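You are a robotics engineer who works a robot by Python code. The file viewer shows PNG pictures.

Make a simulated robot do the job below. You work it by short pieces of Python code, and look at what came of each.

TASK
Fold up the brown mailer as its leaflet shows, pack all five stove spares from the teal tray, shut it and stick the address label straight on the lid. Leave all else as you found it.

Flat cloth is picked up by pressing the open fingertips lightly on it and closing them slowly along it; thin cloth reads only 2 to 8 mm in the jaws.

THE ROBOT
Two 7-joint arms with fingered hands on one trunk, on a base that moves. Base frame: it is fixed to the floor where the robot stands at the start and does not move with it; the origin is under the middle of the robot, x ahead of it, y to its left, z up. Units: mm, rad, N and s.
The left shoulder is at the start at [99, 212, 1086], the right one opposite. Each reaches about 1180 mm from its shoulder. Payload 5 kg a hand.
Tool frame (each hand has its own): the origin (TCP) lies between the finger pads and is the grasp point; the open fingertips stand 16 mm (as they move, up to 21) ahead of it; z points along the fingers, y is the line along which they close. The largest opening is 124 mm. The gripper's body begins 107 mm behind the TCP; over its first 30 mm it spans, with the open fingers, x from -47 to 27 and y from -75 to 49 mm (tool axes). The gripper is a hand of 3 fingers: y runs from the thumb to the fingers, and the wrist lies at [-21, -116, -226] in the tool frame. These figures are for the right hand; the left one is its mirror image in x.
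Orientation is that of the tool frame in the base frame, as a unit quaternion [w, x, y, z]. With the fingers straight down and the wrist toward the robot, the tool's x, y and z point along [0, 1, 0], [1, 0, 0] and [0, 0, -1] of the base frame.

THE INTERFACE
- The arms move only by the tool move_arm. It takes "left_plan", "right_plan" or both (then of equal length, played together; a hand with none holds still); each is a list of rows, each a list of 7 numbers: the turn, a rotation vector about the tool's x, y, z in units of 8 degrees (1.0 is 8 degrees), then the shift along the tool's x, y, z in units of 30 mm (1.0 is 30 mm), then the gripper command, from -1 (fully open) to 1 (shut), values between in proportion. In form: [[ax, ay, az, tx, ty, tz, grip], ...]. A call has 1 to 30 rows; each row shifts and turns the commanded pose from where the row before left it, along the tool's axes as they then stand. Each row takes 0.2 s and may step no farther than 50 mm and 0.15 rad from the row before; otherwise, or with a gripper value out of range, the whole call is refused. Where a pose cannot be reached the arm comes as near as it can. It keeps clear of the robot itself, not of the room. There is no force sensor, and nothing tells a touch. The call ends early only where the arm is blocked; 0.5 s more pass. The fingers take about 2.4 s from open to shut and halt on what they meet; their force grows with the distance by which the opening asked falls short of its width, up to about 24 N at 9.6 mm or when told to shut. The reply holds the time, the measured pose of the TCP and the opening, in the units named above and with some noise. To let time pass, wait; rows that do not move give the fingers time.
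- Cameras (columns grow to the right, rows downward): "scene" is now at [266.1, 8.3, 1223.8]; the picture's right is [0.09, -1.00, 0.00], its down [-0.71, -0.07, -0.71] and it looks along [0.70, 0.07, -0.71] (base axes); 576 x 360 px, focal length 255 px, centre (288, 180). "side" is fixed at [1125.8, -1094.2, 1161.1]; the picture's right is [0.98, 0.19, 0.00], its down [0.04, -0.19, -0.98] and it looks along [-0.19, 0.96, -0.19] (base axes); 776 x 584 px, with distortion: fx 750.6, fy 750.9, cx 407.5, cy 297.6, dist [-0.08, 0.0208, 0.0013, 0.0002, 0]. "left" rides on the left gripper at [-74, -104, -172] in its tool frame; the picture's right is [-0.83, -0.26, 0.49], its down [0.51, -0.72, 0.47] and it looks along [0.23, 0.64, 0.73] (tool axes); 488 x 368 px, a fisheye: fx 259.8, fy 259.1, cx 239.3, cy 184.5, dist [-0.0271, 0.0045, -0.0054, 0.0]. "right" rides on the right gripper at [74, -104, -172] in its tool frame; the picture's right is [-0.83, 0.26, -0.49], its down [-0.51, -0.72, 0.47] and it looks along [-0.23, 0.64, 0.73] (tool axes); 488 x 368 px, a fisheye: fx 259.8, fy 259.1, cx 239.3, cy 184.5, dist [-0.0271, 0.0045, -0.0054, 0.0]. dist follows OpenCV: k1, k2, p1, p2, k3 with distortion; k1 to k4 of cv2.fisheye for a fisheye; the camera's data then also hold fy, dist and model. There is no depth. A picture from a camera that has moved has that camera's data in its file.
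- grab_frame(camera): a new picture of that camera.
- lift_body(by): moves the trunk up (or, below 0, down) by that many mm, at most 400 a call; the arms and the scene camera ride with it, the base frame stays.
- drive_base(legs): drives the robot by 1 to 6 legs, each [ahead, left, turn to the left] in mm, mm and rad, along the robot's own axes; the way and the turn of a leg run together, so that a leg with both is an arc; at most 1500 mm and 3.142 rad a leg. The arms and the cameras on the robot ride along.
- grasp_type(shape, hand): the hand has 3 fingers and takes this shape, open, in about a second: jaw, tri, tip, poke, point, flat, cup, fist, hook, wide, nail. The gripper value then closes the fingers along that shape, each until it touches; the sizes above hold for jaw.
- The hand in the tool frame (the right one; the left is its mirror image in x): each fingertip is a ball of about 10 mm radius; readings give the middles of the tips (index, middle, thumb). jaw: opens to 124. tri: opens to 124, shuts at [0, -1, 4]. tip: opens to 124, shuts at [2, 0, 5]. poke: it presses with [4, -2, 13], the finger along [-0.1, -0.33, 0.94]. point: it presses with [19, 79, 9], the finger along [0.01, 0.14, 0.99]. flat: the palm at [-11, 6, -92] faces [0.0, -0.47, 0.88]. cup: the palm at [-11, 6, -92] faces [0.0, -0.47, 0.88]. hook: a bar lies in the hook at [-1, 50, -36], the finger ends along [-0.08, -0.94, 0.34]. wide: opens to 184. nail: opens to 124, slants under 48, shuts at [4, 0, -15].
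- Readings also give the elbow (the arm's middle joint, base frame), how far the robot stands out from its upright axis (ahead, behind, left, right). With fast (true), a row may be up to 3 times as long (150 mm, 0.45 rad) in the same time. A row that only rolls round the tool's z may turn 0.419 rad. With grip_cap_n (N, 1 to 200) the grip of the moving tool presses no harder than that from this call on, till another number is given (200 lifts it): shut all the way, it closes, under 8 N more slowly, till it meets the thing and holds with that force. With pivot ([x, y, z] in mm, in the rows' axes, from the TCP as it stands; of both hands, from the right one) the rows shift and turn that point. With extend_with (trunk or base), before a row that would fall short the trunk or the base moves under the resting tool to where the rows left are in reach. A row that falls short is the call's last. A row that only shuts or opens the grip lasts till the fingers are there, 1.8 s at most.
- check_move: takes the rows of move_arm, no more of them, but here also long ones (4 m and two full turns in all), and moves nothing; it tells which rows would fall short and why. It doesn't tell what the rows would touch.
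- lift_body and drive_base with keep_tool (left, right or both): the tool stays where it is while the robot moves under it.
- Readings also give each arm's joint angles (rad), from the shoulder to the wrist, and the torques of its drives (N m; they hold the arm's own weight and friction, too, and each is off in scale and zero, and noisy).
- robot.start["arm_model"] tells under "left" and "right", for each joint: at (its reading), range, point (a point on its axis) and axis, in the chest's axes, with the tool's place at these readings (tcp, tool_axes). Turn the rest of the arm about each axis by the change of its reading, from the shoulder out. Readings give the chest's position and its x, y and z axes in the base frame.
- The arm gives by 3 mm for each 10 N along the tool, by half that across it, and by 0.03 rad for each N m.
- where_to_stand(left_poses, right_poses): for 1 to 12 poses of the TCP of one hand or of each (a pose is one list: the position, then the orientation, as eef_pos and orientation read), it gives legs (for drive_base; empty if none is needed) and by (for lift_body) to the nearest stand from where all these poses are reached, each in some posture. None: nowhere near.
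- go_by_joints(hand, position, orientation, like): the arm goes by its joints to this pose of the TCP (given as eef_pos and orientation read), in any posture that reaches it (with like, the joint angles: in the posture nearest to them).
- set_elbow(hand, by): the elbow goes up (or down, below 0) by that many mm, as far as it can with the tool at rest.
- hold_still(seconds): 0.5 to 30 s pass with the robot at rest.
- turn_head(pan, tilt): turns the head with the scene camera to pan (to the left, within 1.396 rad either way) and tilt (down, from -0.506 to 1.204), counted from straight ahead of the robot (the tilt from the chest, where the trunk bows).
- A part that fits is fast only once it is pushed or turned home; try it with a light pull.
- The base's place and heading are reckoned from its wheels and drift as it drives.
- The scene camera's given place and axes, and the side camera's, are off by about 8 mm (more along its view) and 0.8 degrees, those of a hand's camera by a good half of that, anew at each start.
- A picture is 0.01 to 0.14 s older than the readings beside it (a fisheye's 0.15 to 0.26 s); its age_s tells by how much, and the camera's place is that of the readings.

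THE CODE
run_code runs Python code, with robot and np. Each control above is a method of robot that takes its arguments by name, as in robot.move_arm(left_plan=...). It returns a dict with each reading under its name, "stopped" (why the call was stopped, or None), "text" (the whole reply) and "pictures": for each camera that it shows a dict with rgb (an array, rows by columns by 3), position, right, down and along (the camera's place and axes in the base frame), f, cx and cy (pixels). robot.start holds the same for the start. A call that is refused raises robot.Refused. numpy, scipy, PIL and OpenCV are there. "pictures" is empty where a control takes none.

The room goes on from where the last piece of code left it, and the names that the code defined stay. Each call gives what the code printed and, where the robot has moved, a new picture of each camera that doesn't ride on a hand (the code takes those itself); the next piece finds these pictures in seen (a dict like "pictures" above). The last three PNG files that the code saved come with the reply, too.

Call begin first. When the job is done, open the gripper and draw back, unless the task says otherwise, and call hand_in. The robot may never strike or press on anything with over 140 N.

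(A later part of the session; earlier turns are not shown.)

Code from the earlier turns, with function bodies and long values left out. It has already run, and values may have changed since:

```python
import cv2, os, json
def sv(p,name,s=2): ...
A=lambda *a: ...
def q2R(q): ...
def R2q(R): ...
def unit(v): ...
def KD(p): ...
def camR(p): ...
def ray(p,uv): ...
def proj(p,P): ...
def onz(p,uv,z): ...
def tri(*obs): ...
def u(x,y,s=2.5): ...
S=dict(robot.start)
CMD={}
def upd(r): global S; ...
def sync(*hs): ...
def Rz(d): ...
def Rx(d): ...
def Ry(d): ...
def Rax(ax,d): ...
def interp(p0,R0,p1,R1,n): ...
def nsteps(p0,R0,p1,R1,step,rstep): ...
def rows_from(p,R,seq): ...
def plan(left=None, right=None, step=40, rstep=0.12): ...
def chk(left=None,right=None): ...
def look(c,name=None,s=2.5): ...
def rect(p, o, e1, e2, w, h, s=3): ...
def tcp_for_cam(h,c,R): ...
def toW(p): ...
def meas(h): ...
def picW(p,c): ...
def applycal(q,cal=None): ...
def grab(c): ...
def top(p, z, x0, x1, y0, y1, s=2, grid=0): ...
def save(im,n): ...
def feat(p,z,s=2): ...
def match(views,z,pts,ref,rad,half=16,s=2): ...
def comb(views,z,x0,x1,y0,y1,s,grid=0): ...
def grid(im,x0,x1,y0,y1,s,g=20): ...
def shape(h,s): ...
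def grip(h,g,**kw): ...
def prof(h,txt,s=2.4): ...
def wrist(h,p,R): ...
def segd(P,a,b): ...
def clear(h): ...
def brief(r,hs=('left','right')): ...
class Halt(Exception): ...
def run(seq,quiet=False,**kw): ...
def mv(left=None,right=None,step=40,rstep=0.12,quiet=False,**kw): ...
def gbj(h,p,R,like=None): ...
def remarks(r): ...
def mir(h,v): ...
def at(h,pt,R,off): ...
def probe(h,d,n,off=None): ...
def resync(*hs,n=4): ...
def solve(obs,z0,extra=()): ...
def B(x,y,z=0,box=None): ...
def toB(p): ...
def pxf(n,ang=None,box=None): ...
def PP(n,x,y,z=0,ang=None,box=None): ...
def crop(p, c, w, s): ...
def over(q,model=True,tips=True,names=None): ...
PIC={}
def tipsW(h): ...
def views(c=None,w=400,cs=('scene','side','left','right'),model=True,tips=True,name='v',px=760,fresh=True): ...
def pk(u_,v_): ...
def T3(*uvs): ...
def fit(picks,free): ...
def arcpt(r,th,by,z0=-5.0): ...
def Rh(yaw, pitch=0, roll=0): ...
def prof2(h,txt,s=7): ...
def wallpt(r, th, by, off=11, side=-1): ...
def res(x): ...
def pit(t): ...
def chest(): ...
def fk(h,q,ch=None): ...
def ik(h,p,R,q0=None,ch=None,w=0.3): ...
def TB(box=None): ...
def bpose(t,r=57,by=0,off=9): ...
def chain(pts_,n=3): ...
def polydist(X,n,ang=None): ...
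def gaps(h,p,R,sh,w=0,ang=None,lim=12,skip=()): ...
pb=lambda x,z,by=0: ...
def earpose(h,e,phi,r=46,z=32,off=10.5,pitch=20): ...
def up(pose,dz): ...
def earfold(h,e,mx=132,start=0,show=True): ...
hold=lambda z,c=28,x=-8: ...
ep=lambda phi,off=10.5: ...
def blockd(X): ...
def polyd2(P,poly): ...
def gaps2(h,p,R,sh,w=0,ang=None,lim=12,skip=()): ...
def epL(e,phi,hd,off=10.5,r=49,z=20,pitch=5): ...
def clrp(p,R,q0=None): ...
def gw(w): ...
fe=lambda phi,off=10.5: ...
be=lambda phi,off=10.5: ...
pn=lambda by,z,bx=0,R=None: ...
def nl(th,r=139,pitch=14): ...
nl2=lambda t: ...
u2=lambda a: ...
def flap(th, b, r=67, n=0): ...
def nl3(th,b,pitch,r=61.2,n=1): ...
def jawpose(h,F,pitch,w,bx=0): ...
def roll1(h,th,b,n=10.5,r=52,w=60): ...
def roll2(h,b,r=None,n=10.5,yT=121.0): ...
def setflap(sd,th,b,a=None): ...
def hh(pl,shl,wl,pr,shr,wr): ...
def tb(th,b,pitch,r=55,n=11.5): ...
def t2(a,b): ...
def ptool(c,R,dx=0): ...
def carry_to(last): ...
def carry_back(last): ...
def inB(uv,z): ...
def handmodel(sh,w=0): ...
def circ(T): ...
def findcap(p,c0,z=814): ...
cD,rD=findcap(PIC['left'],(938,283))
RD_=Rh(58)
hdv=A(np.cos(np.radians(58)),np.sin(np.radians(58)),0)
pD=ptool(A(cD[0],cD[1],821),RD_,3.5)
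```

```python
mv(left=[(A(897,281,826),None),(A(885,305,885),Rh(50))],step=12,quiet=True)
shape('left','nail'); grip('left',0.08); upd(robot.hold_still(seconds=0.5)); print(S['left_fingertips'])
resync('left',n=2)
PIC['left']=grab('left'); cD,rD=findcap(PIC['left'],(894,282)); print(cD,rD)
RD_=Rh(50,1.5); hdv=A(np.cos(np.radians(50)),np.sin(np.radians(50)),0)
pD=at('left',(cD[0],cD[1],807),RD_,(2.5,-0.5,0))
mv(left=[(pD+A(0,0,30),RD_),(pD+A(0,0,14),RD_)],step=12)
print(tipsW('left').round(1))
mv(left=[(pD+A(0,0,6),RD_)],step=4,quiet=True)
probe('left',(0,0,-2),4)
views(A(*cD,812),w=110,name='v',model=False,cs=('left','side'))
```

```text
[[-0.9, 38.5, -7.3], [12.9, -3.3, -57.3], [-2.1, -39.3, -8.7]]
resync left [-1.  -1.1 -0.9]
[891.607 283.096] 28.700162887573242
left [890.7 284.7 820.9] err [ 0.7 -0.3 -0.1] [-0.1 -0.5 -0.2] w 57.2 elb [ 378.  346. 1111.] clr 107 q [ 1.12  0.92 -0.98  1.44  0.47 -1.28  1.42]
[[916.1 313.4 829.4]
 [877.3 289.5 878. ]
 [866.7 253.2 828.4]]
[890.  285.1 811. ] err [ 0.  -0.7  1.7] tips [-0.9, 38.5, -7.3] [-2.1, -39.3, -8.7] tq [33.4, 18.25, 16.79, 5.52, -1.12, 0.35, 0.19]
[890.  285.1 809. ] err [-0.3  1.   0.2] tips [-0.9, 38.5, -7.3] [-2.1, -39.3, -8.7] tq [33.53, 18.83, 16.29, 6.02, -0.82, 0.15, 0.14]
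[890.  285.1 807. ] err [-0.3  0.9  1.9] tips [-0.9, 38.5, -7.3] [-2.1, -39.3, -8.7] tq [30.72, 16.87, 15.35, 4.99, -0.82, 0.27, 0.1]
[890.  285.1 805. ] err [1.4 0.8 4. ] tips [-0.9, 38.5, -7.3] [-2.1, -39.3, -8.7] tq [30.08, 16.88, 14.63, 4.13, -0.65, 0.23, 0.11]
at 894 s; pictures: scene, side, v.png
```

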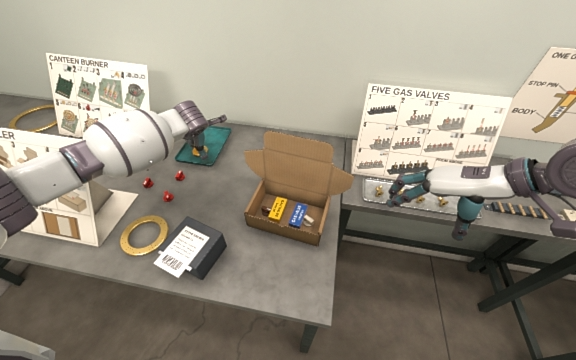

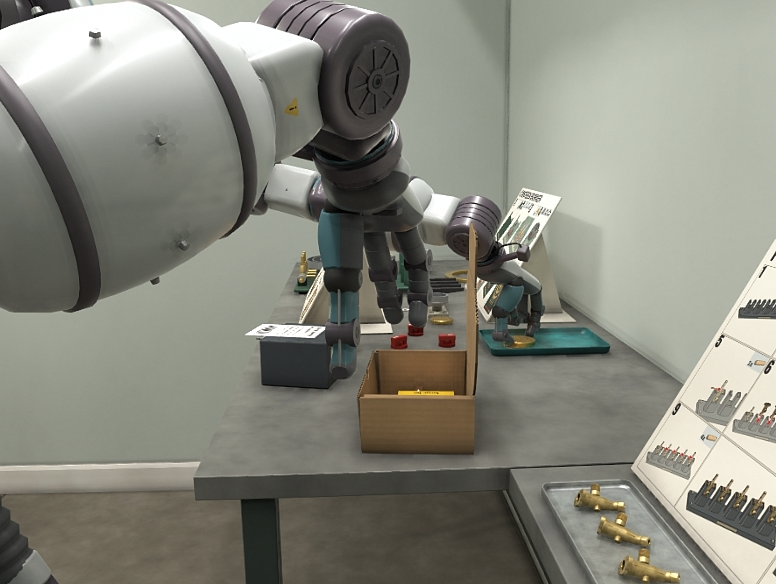

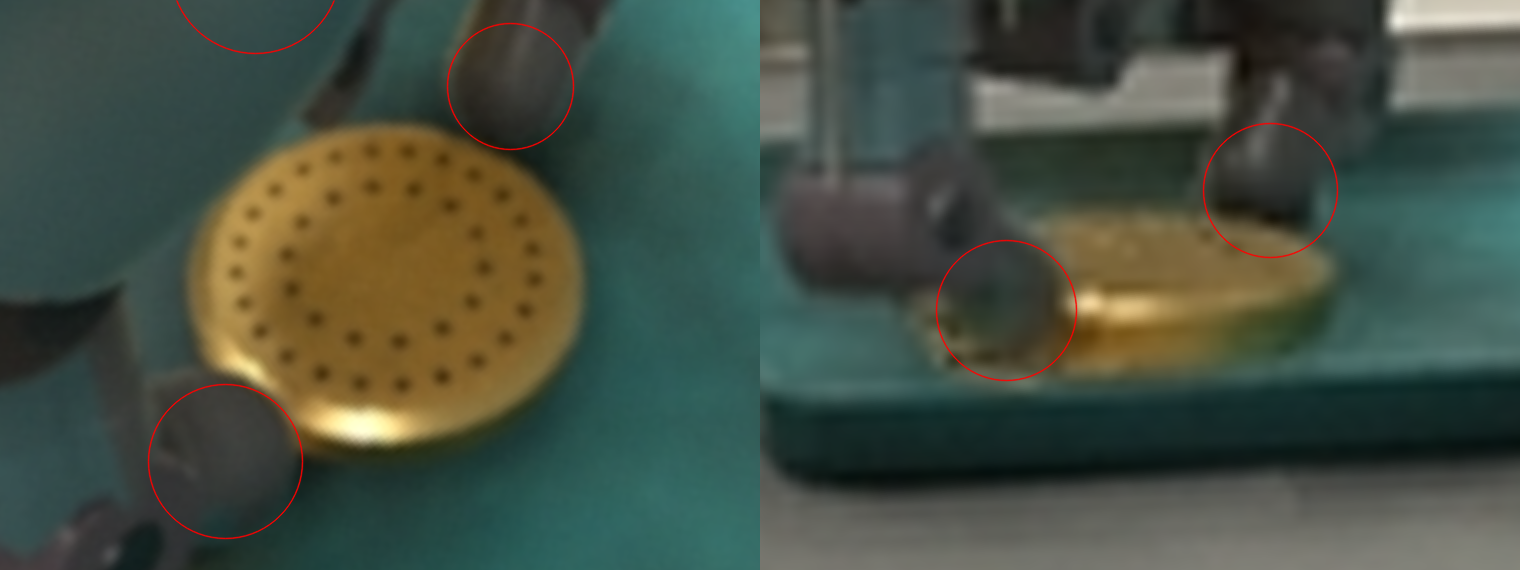

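```python
def rep(h='left'):
    T=S[h+'_fingertips']; print(S[h+'_gripper_width'],T[0],T[2],'d',round(T[0][1]-T[2][1],1),'z',meas(h)[0][2].round(1),'cmd',CMD[h][0][2].round(1),S[h+'_joint torques'][:4])
mv(left=[(CMD['left'][0]+A(0,0,-3),None,0.17)],quiet=True,grip_cap_n=8); rep()
mv(left=[(CMD['left'][0]+A(0,0,-2),None,0.26)],quiet=True); rep()
grip('left',1.0,grip_cap_n=8); rep()
upd(robot.hold_still(seconds=0.5)); rep()
views(A(*cD,812),w=110,name='v0',model=False,cs=('left','side'),tips=False)
for dz in (4,6,8,8):
    mv(left=[(CMD['left'][0]+A(0,0,dz),None)],step=8,quiet=True); rep()
views(A(*cD,825),w=110,name='v',model=False,cs=('left','side'),tips=False)
```

```text
55.0 [-1.9, 35.5, -9.8] [-1.1, -35.4, -10.3] d 70.9 z 806.5 cmd 802.0 [29.26, 17.09, 14.17, 4.19]
54.2 [-1.9, 35.5, -9.8] [-2.3, -35.4, -12.1] d 70.9 z 805.5 cmd 800.0 [27.78, 15.92, 13.25, 3.34]
53.9 [-1.9, 35.5, -9.8] [-2.3, -35.4, -12.1] d 70.9 z 805.4 cmd 800.0 [28.56, 16.59, 12.58, 4.04]
53.9 [-1.9, 35.5, -9.8] [-2.3, -35.4, -12.1] d 70.9 z 805.4 cmd 800.0 [28.05, 16.63, 12.98, 3.99]
53.9 [-1.9, 35.5, -9.8] [-2.3, -35.4, -12.1] d 70.9 z 805.8 cmd 804.0 [31.03, 17.82, 15.28, 5.01]
53.1 [-3.1, 33.2, -10.6] [-2.0, -34.1, -12.3] d 67.3 z 810.8 cmd 810.0 [33.99, 18.06, 17.11, 5.41]
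41.4 [-4.2, 25.6, -15.5] [-2.6, -37.6, -13.6] d 63.2 z 818.6 cmd 818.0 [33.01, 17.53, 16.81, 4.87]
31.1 [-5.8, 16.3, -14.5] [-2.6, -37.6, -13.6] d 53.9 z 826.1 cmd 826.0 [33.48, 17.51, 16.69, 5.48]
at 899 s; pictures: scene, side, v0.png, v.png
```

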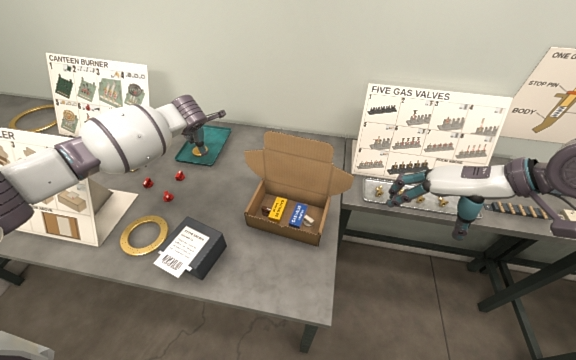

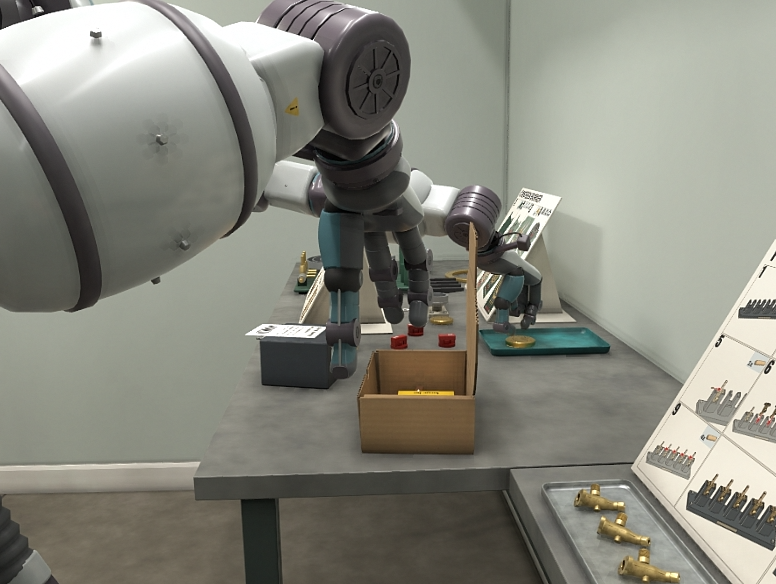

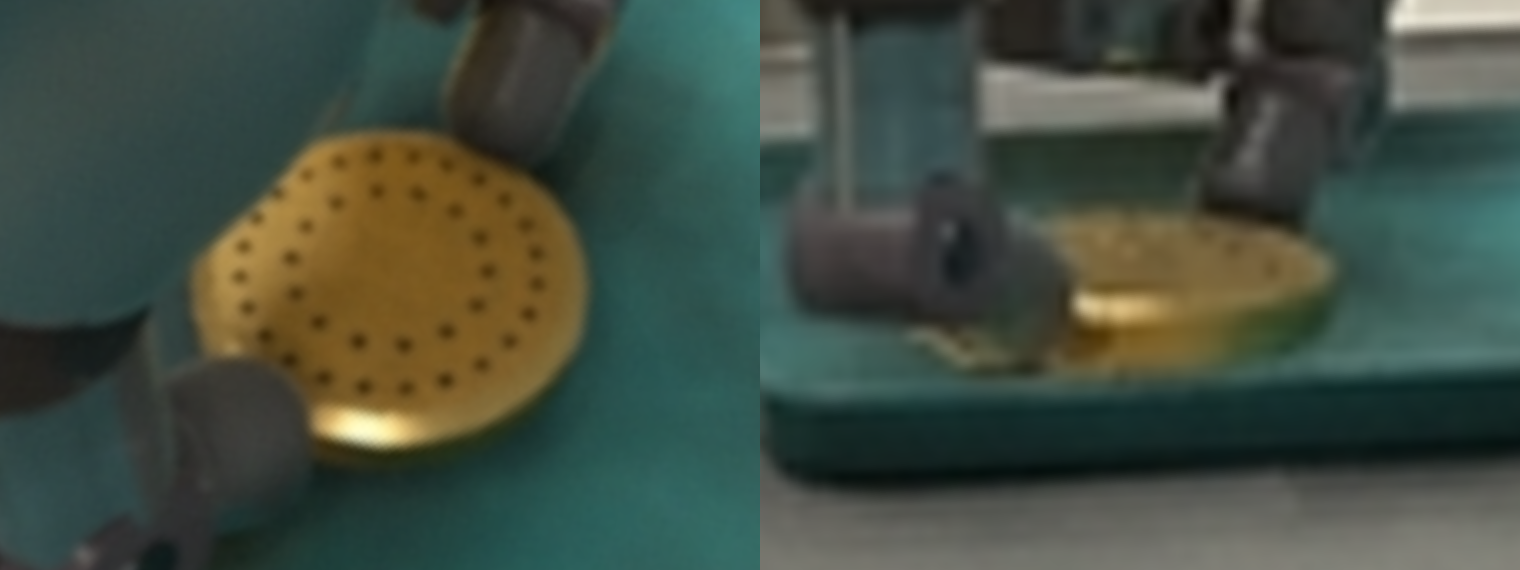

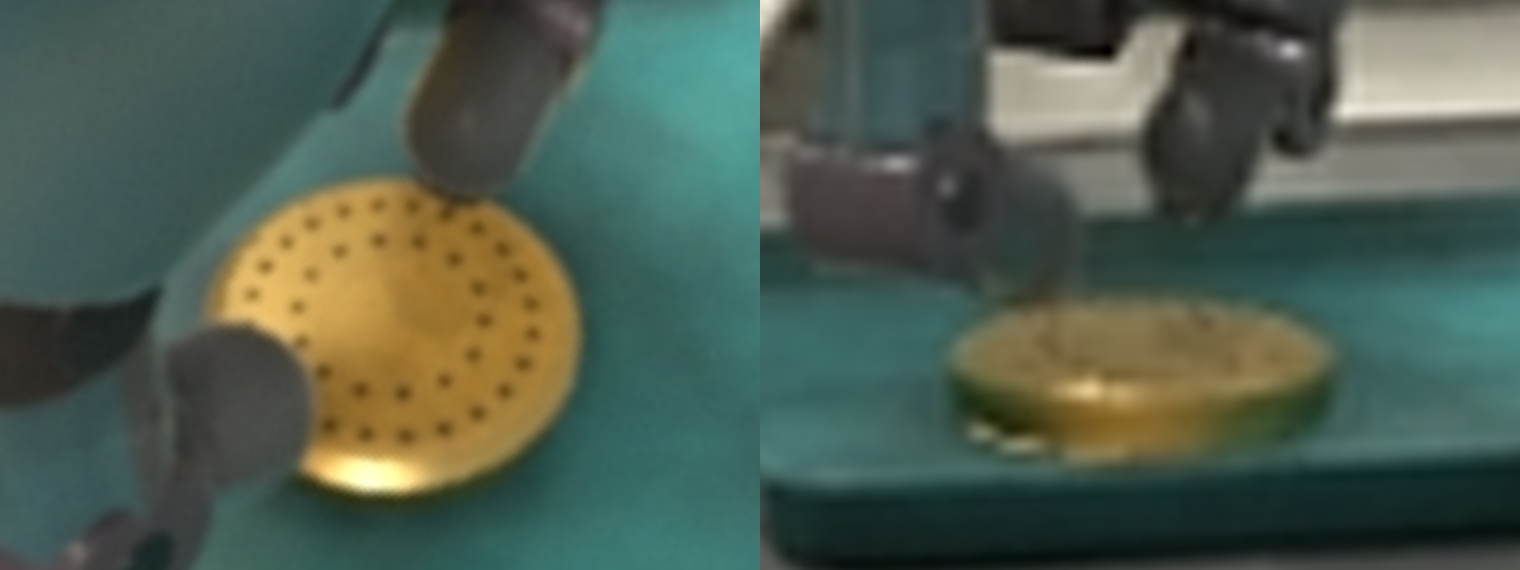

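```python
mv(left=[(A(880,305,885),Rh(50),0.06)],step=15,quiet=True); grip('left',0.06)
resync('left',n=2)
PIC['left']=grab('left'); cD,rD=findcap(PIC['left'],(892,283)); print(cD,rD,S['left_fingertips'])
pD=at('left',(cD[0],cD[1],807),RD_,(2.5,-0.5,0))
mv(left=[(pD+A(0,0,30),RD_),(pD+A(0,0,8),RD_)],step=12,quiet=True)
mv(left=[(pD+A(0,0,1.5),RD_)],step=4,quiet=True); rep()
mv(left=[(pD+A(0,0,-2),None,0.14)],quiet=True,grip_cap_n=200); rep()
mv(left=[(pD+A(0,0,-6),None,0.22)],quiet=True); rep()
mv(left=[(pD+A(0,0,-9),None,0.32)],quiet=True); rep()
grip('left',1.0); rep()
upd(robot.hold_still(seconds=1.0)); rep()
views(A(*cD,812),w=110,name='v',model=False,cs=('left','side'),tips=False)
```

```text
resync left [0.3 0.8 0.5]
[891.94  283.344] 28.664405822753906 [[-1.2, 38.7, -6.3], [12.8, -4.9, -57.0], [-0.4, -40.8, -7.8]]
58.2 [-1.2, 38.7, -6.3] [-0.7, -38.5, -8.4] d 77.2 z 810.2 cmd 808.5 [30.97, 16.85, 15.24, 4.54]
56.9 [-2.6, 33.6, -6.7] [-1.2, -35.1, -9.7] d 68.7 z 808.2 cmd 805.0 [30.08, 16.86, 13.94, 3.82]
54.7 [-1.7, 33.9, -8.4] [-0.8, -36.1, -11.1] d 70.0 z 806.4 cmd 801.0 [28.16, 16.46, 13.1, 3.04]
52.8 [-2.4, 33.6, -9.7] [-2.4, -36.0, -12.7] d 69.6 z 803.6 cmd 798.0 [26.32, 16.51, 12.03, 2.52]
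52.9 [-2.4, 33.6, -9.7] [-2.4, -35.1, -12.5] d 68.7 z 803.3 cmd 798.0 [26.45, 16.48, 12.25, 2.77]
52.9 [-2.4, 33.6, -9.7] [-2.4, -35.1, -12.5] d 68.7 z 803.4 cmd 798.0 [26.57, 16.93, 12.37, 2.7]
at 910 s; pictures: scene, side, v.png
```

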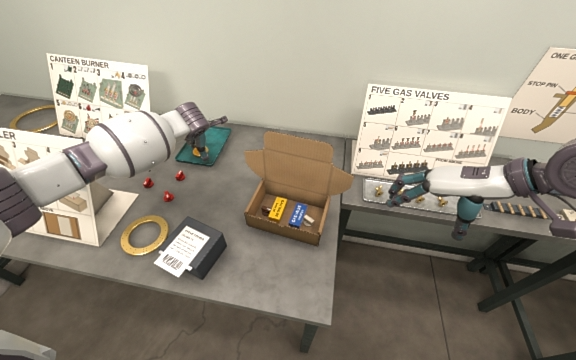

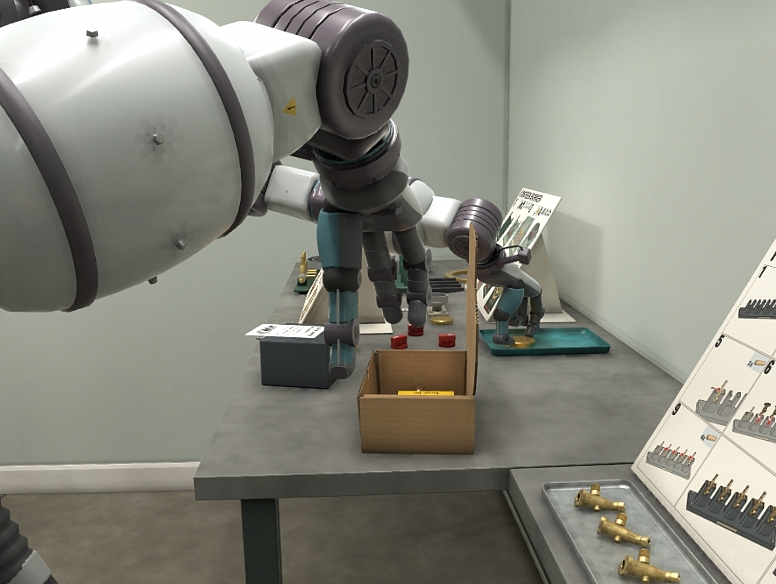

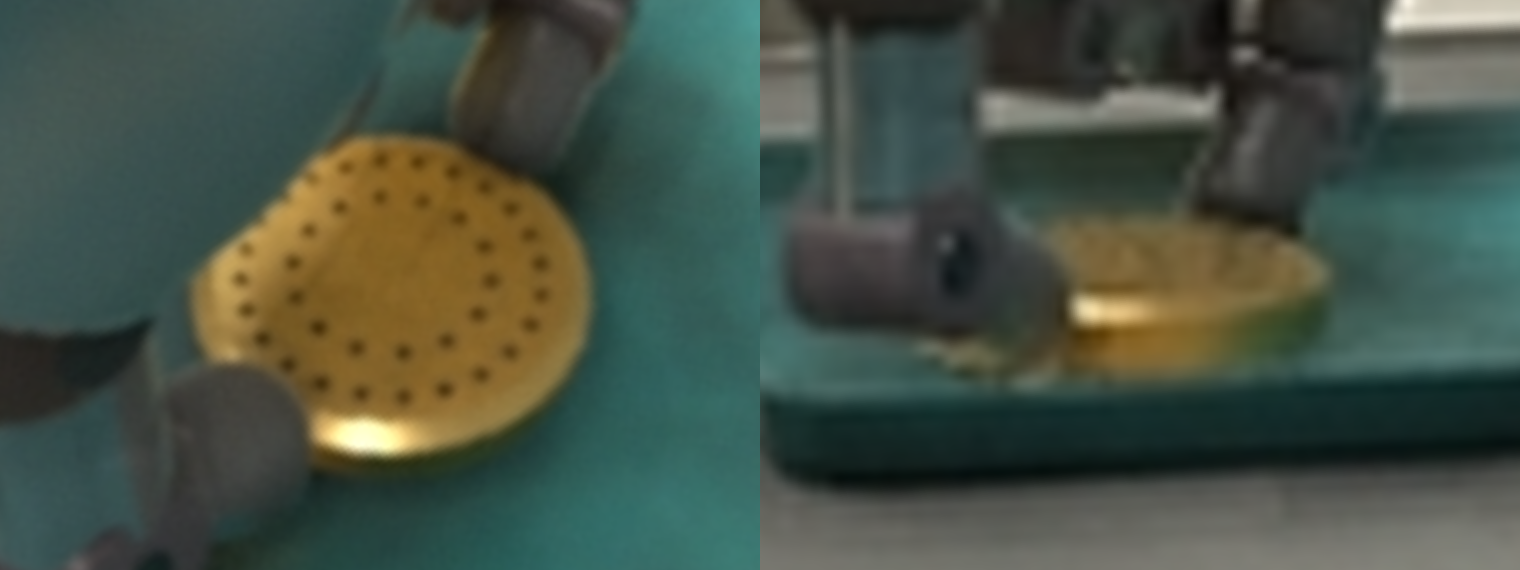

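```python
for dz in (5,4,4):
    mv(left=[(CMD['left'][0]+A(0,0,dz),None)],step=8,quiet=True); rep()
views(A(*cD,816),w=110,name='v',model=False,cs=('left','side'),tips=False)
```

```text
52.9 [-2.4, 33.6, -9.7] [-2.0, -36.4, -11.7] d 70.0 z 804.0 cmd 803.0 [31.09, 18.2, 15.43, 4.4]
52.1 [-2.6, 32.9, -11.8] [-1.5, -33.9, -13.1] d 66.8 z 807.7 cmd 807.0 [32.59, 17.93, 16.26, 4.77]
50.7 [-3.1, 31.1, -12.4] [-2.1, -31.6, -13.9] d 62.7 z 810.4 cmd 811.0 [33.87, 17.63, 16.74, 5.37]
at 912 s; pictures: scene, side, v.png
```

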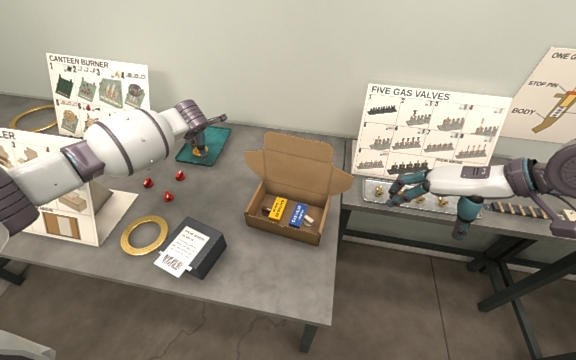

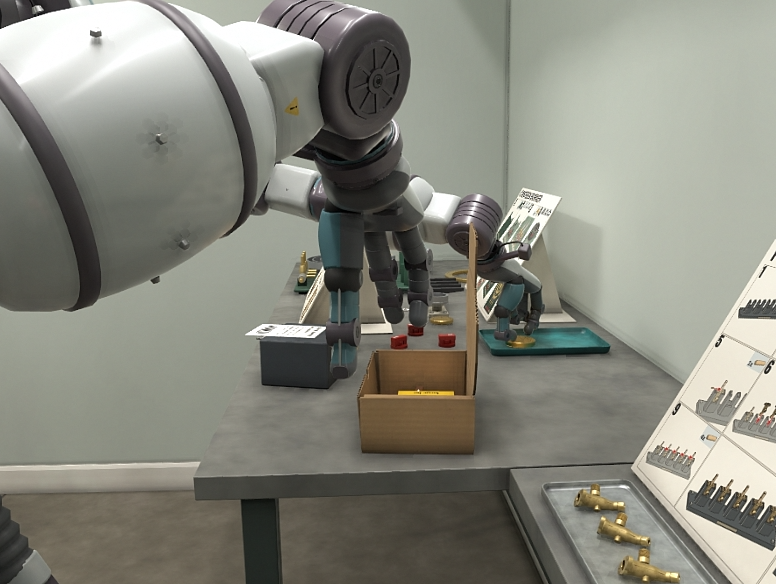

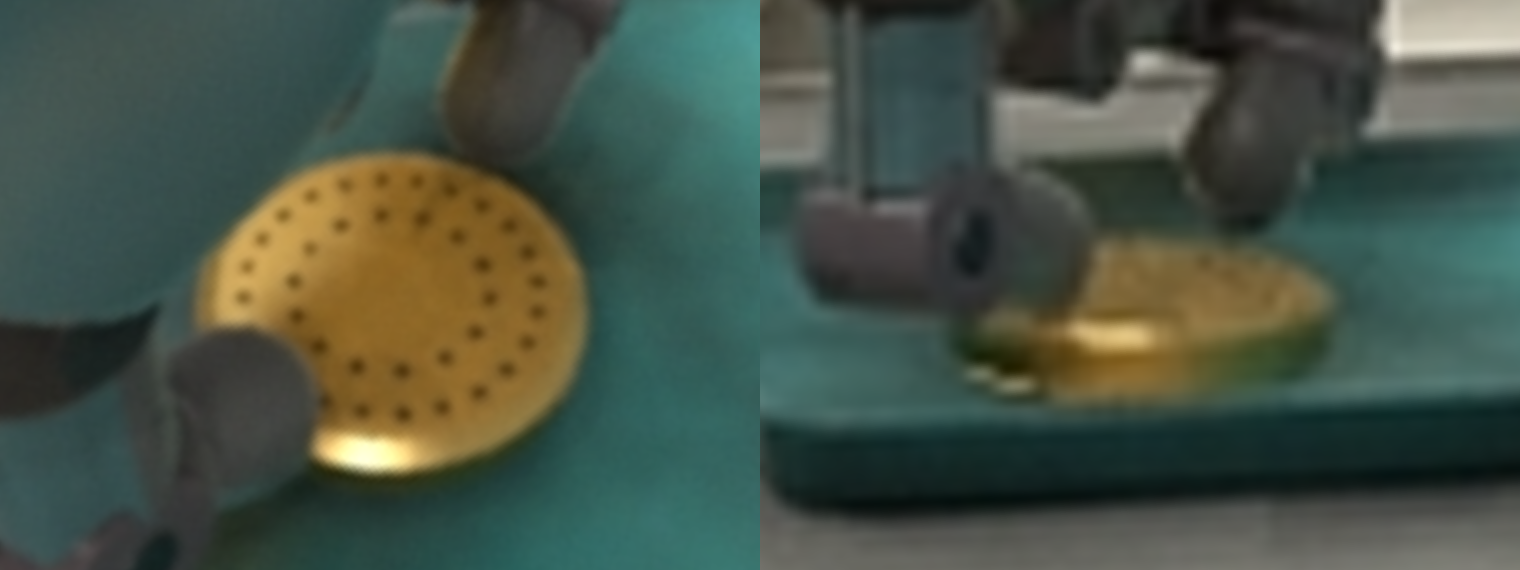

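```python
mv(left=[(CMD['left'][0]+A(0,0,15),None,0.06),(A(830,200,900),Rh(40,10))],step=15,quiet=True)
RV=Rh(33,0)
mv(right=[(A(700,-520,1020),Rh(50,0)),(A(800,-600,1020),RV)],step=35)
ims=[]
for sh,g in (('jaw',gw(50)),('nail',0.12),('nail',0.2),('nail',0.35)):
    if S['right_shape']!=sh: shape('right',sh)
    grip('right',g); upd(robot.hold_still(seconds=0.6))
    p,R=meas('right'); pics=[grab('side') for i in range(4)]
    im=np.mean([rect(pc,p+R@A(2,-85,25),R[:,1],-R[:,2],170,75,8.9).astype(float) for pc in pics],0)
    im=np.clip(255*(im/255)**0.6,0,255).astype(np.uint8).copy()
    for T in (S['right_fingertips'][0],S['right_fingertips'][2]):
        cv2.circle(im,(int((T[1]+85)*8.9),int((T[2]+50)*8.9)),2,(255,0,0),-1)
    ims.append(im); print(sh,g,S['right_fingertips'])
save(np.vstack(ims[:2]),'f1'); save(np.vstack(ims[2:]),'f2')
```

```text
right [ 798.1 -599.6 1018.9] err [-1.9  0.4 -1.1] [-0.1 -0.2 -0.4] w 123.5 elb [ 322. -837. 1114.] clr 241 q [ 0.92  1.   -0.4   1.82  1.23 -1.27 -0.11]
jaw 0.19354838709677424 [[8.6, 34.6, 4.9], [-15.9, 35.8, 4.0], [-0.7, -36.6, 4.3]]
nail 0.12 [[2.5, 37.8, -8.9], [-13.1, -4.2, -57.2], [2.1, -37.8, -10.0]]
nail 0.2 [[2.8, 35.3, -13.3], [-13.2, -4.5, -56.9], [1.8, -34.4, -14.7]]
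nail 0.35 [[4.3, 30.5, -14.9], [-12.4, -3.9, -55.8], [3.1, -30.7, -17.2]]
at 928 s; pictures: scene, side, f1.png, f2.png
```

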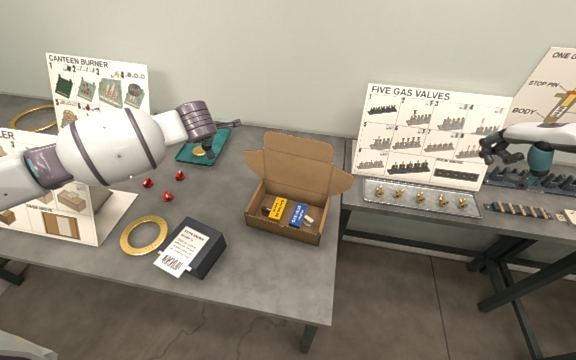

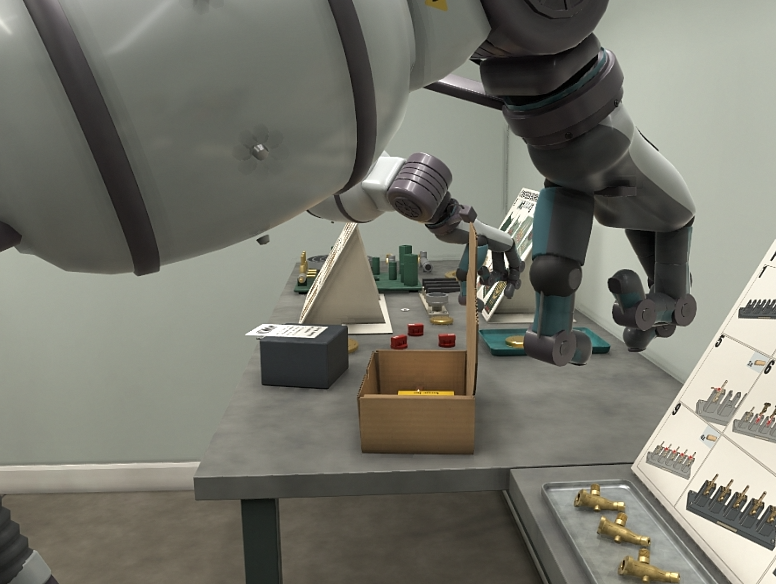

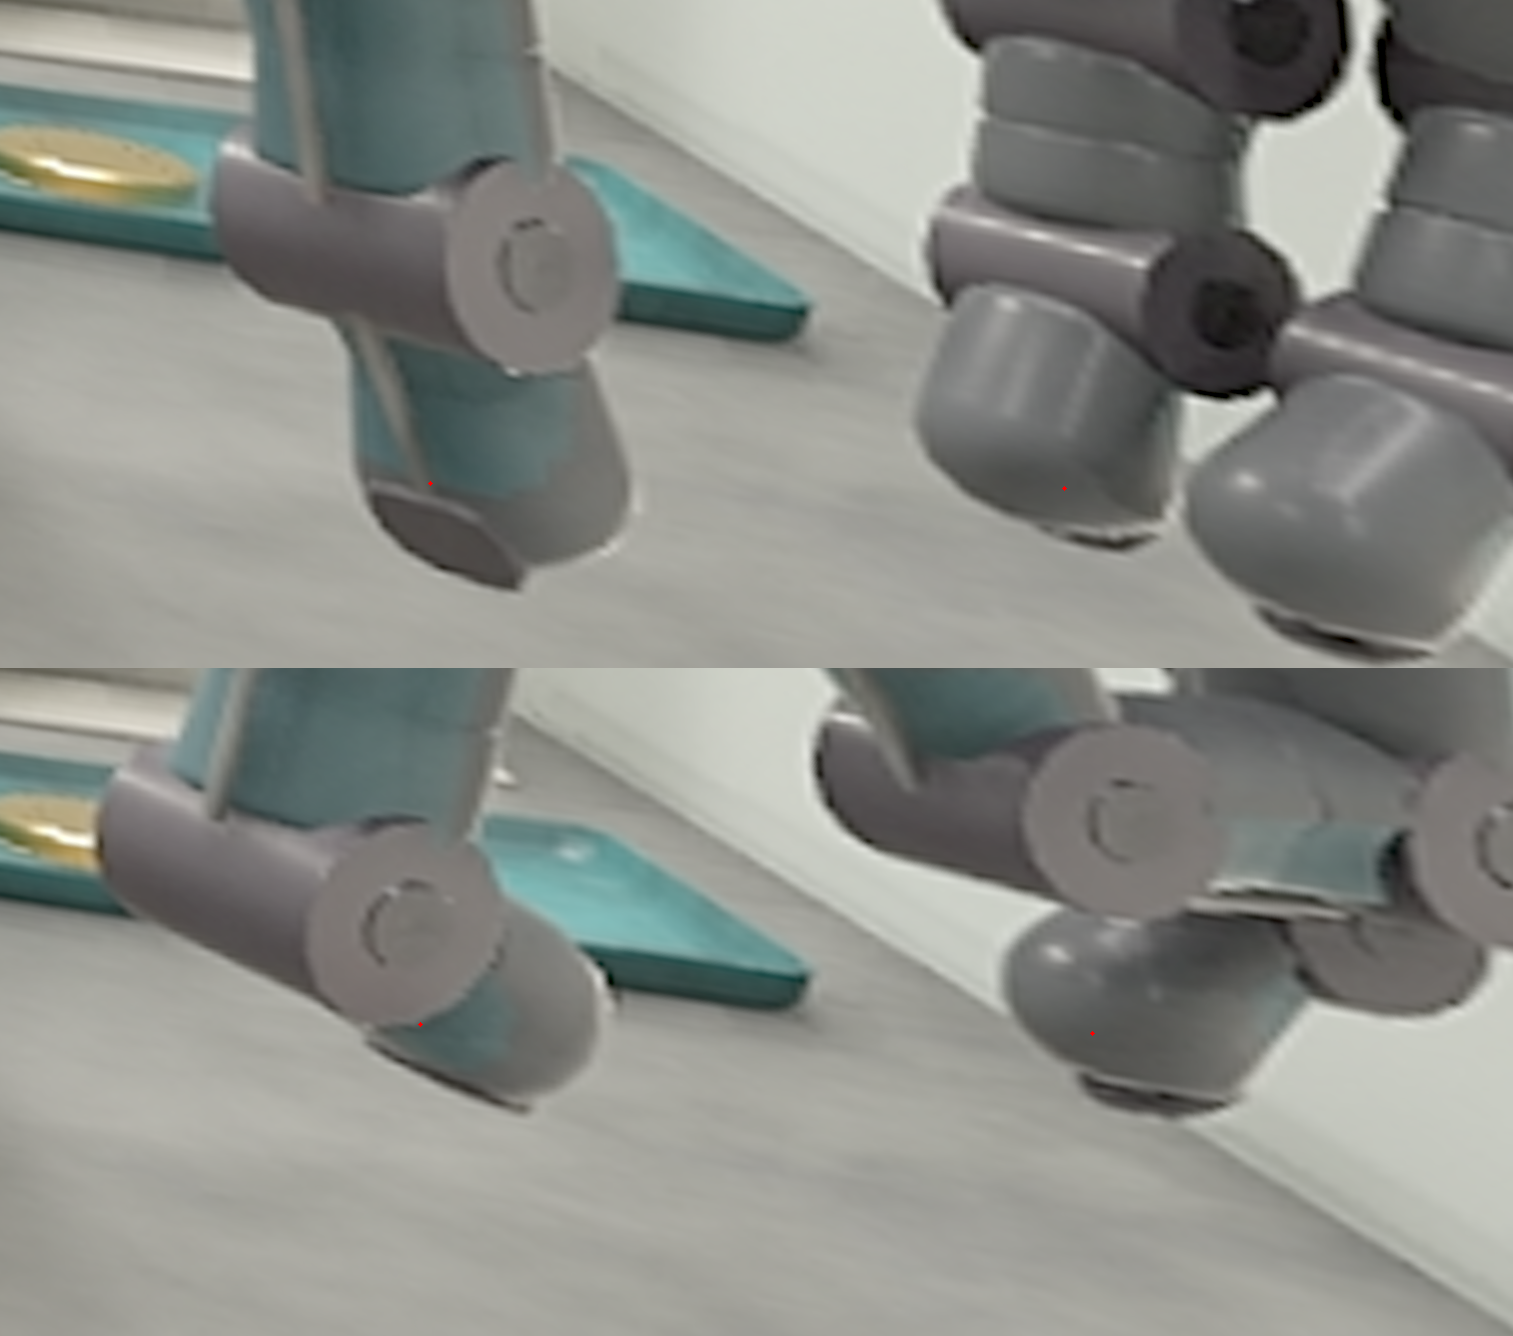

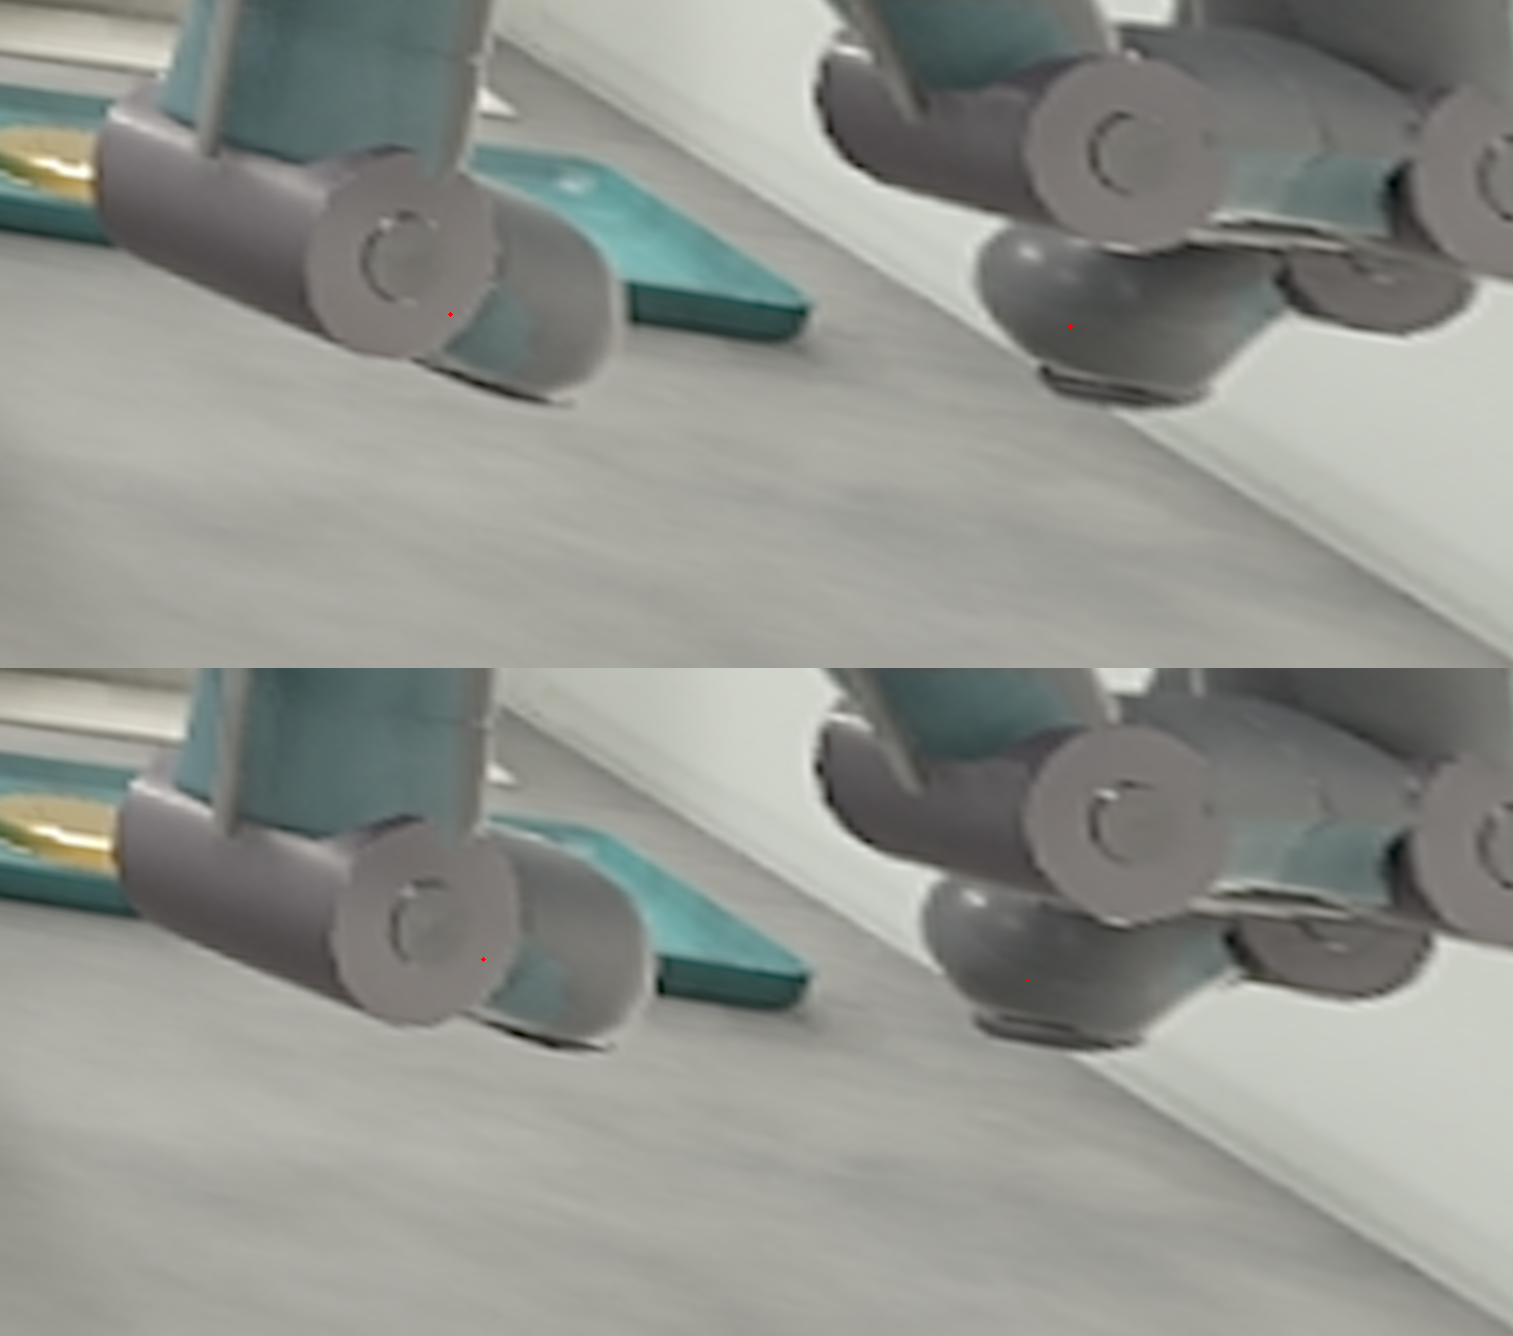

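```python
cam=grab('side')['position']; print(cam)
pv=A(735,-620,960); d=pv-cam; hd=np.degrees(np.arctan2(d[1],d[0]))-90; el=np.degrees(np.arctan2(-d[2],np.hypot(d[0],d[1])))
RV=Rh(hd,0,-el); print(hd,el,RV[:,0],unit(d))
if abs(RV[:,0]@unit(d))<0.99: RV=Rh(hd,0,el); print(RV[:,0])
mv(right=[(A(740,-610,1010),Rh(10,0)),(pv,RV)],step=35)
ims=[]
for sh,g in (('nail',0.35),('nail',0.2),('nail',0.1),('tip',gw(52)),('tip',gw(90)),('jaw',gw(52))):
    if S['right_shape']!=sh: shape('right',sh)
    grip('right',g); upd(robot.hold_still(seconds=0.6))
    p,R=meas('right'); pics=[grab('side') for i in range(4)]
    im=np.mean([rect(pc,p+R@A(2,-85,22),R[:,1],-R[:,2],170,56,8.9).astype(float) for pc in pics],0)
    im=np.clip(255*(im/255)**0.6,0,255).astype(np.uint8).copy()
    for T in (S['right_fingertips'][0],S['right_fingertips'][2]):
        cv2.circle(im,(int((T[1]+85)*8.9),int((T[2]+34)*8.9)),2,(255,0,0),-1)
    for y in range(-80,85,10):
        for z in range(-30,22,10): cv2.circle(im,(int((y+85)*8.9),int((z+34)*8.9)),1,(0,0,255),-1)
    ims.append(im); print(sh,g,S['right_fingertips'])
save(np.vstack(ims[:3]),'f1'); save(np.vstack(ims[3:]),'f2')
```

```text
[  659.02  -1075.434  1163.534]
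-9.471403290613011 23.78827584729325 [ 0.151  0.903 -0.403] [ 0.151  0.903 -0.403]
right [ 733.6 -621.3  959.3] err [-1.4 -1.3 -0.7] [ 0.4 -0.2 -0.3] w 41.1 elb [ 310. -822. 1074.] clr 270 q [ 0.83  0.96 -0.59  2.12  0.36 -1.69  0.69]
nail 0.35 [[4.3, 30.5, -14.9], [-12.4, -3.9, -55.8], [3.1, -30.7, -17.2]]
nail 0.2 [[2.8, 35.5, -13.3], [-12.4, -3.9, -55.8], [3.0, -35.4, -14.4]]
nail 0.1 [[2.1, 37.8, -7.6], [-12.4, -3.9, -55.8], [2.1, -38.2, -9.9]]
tip 0.16129032258064513 [[1.0, 35.6, 5.4], [-13.0, -4.1, -57.1], [0.3, -36.8, 2.7]]
tip -0.4516129032258065 [[-0.3, 54.0, 5.3], [-13.0, -4.1, -57.1], [0.1, -55.6, 4.1]]
jaw 0.16129032258064513 [[7.8, 35.7, 5.2], [-15.9, 36.3, 5.1], [0.0, -36.5, 2.9]]
at 943 s; pictures: scene, side, f1.png, f2.png
```

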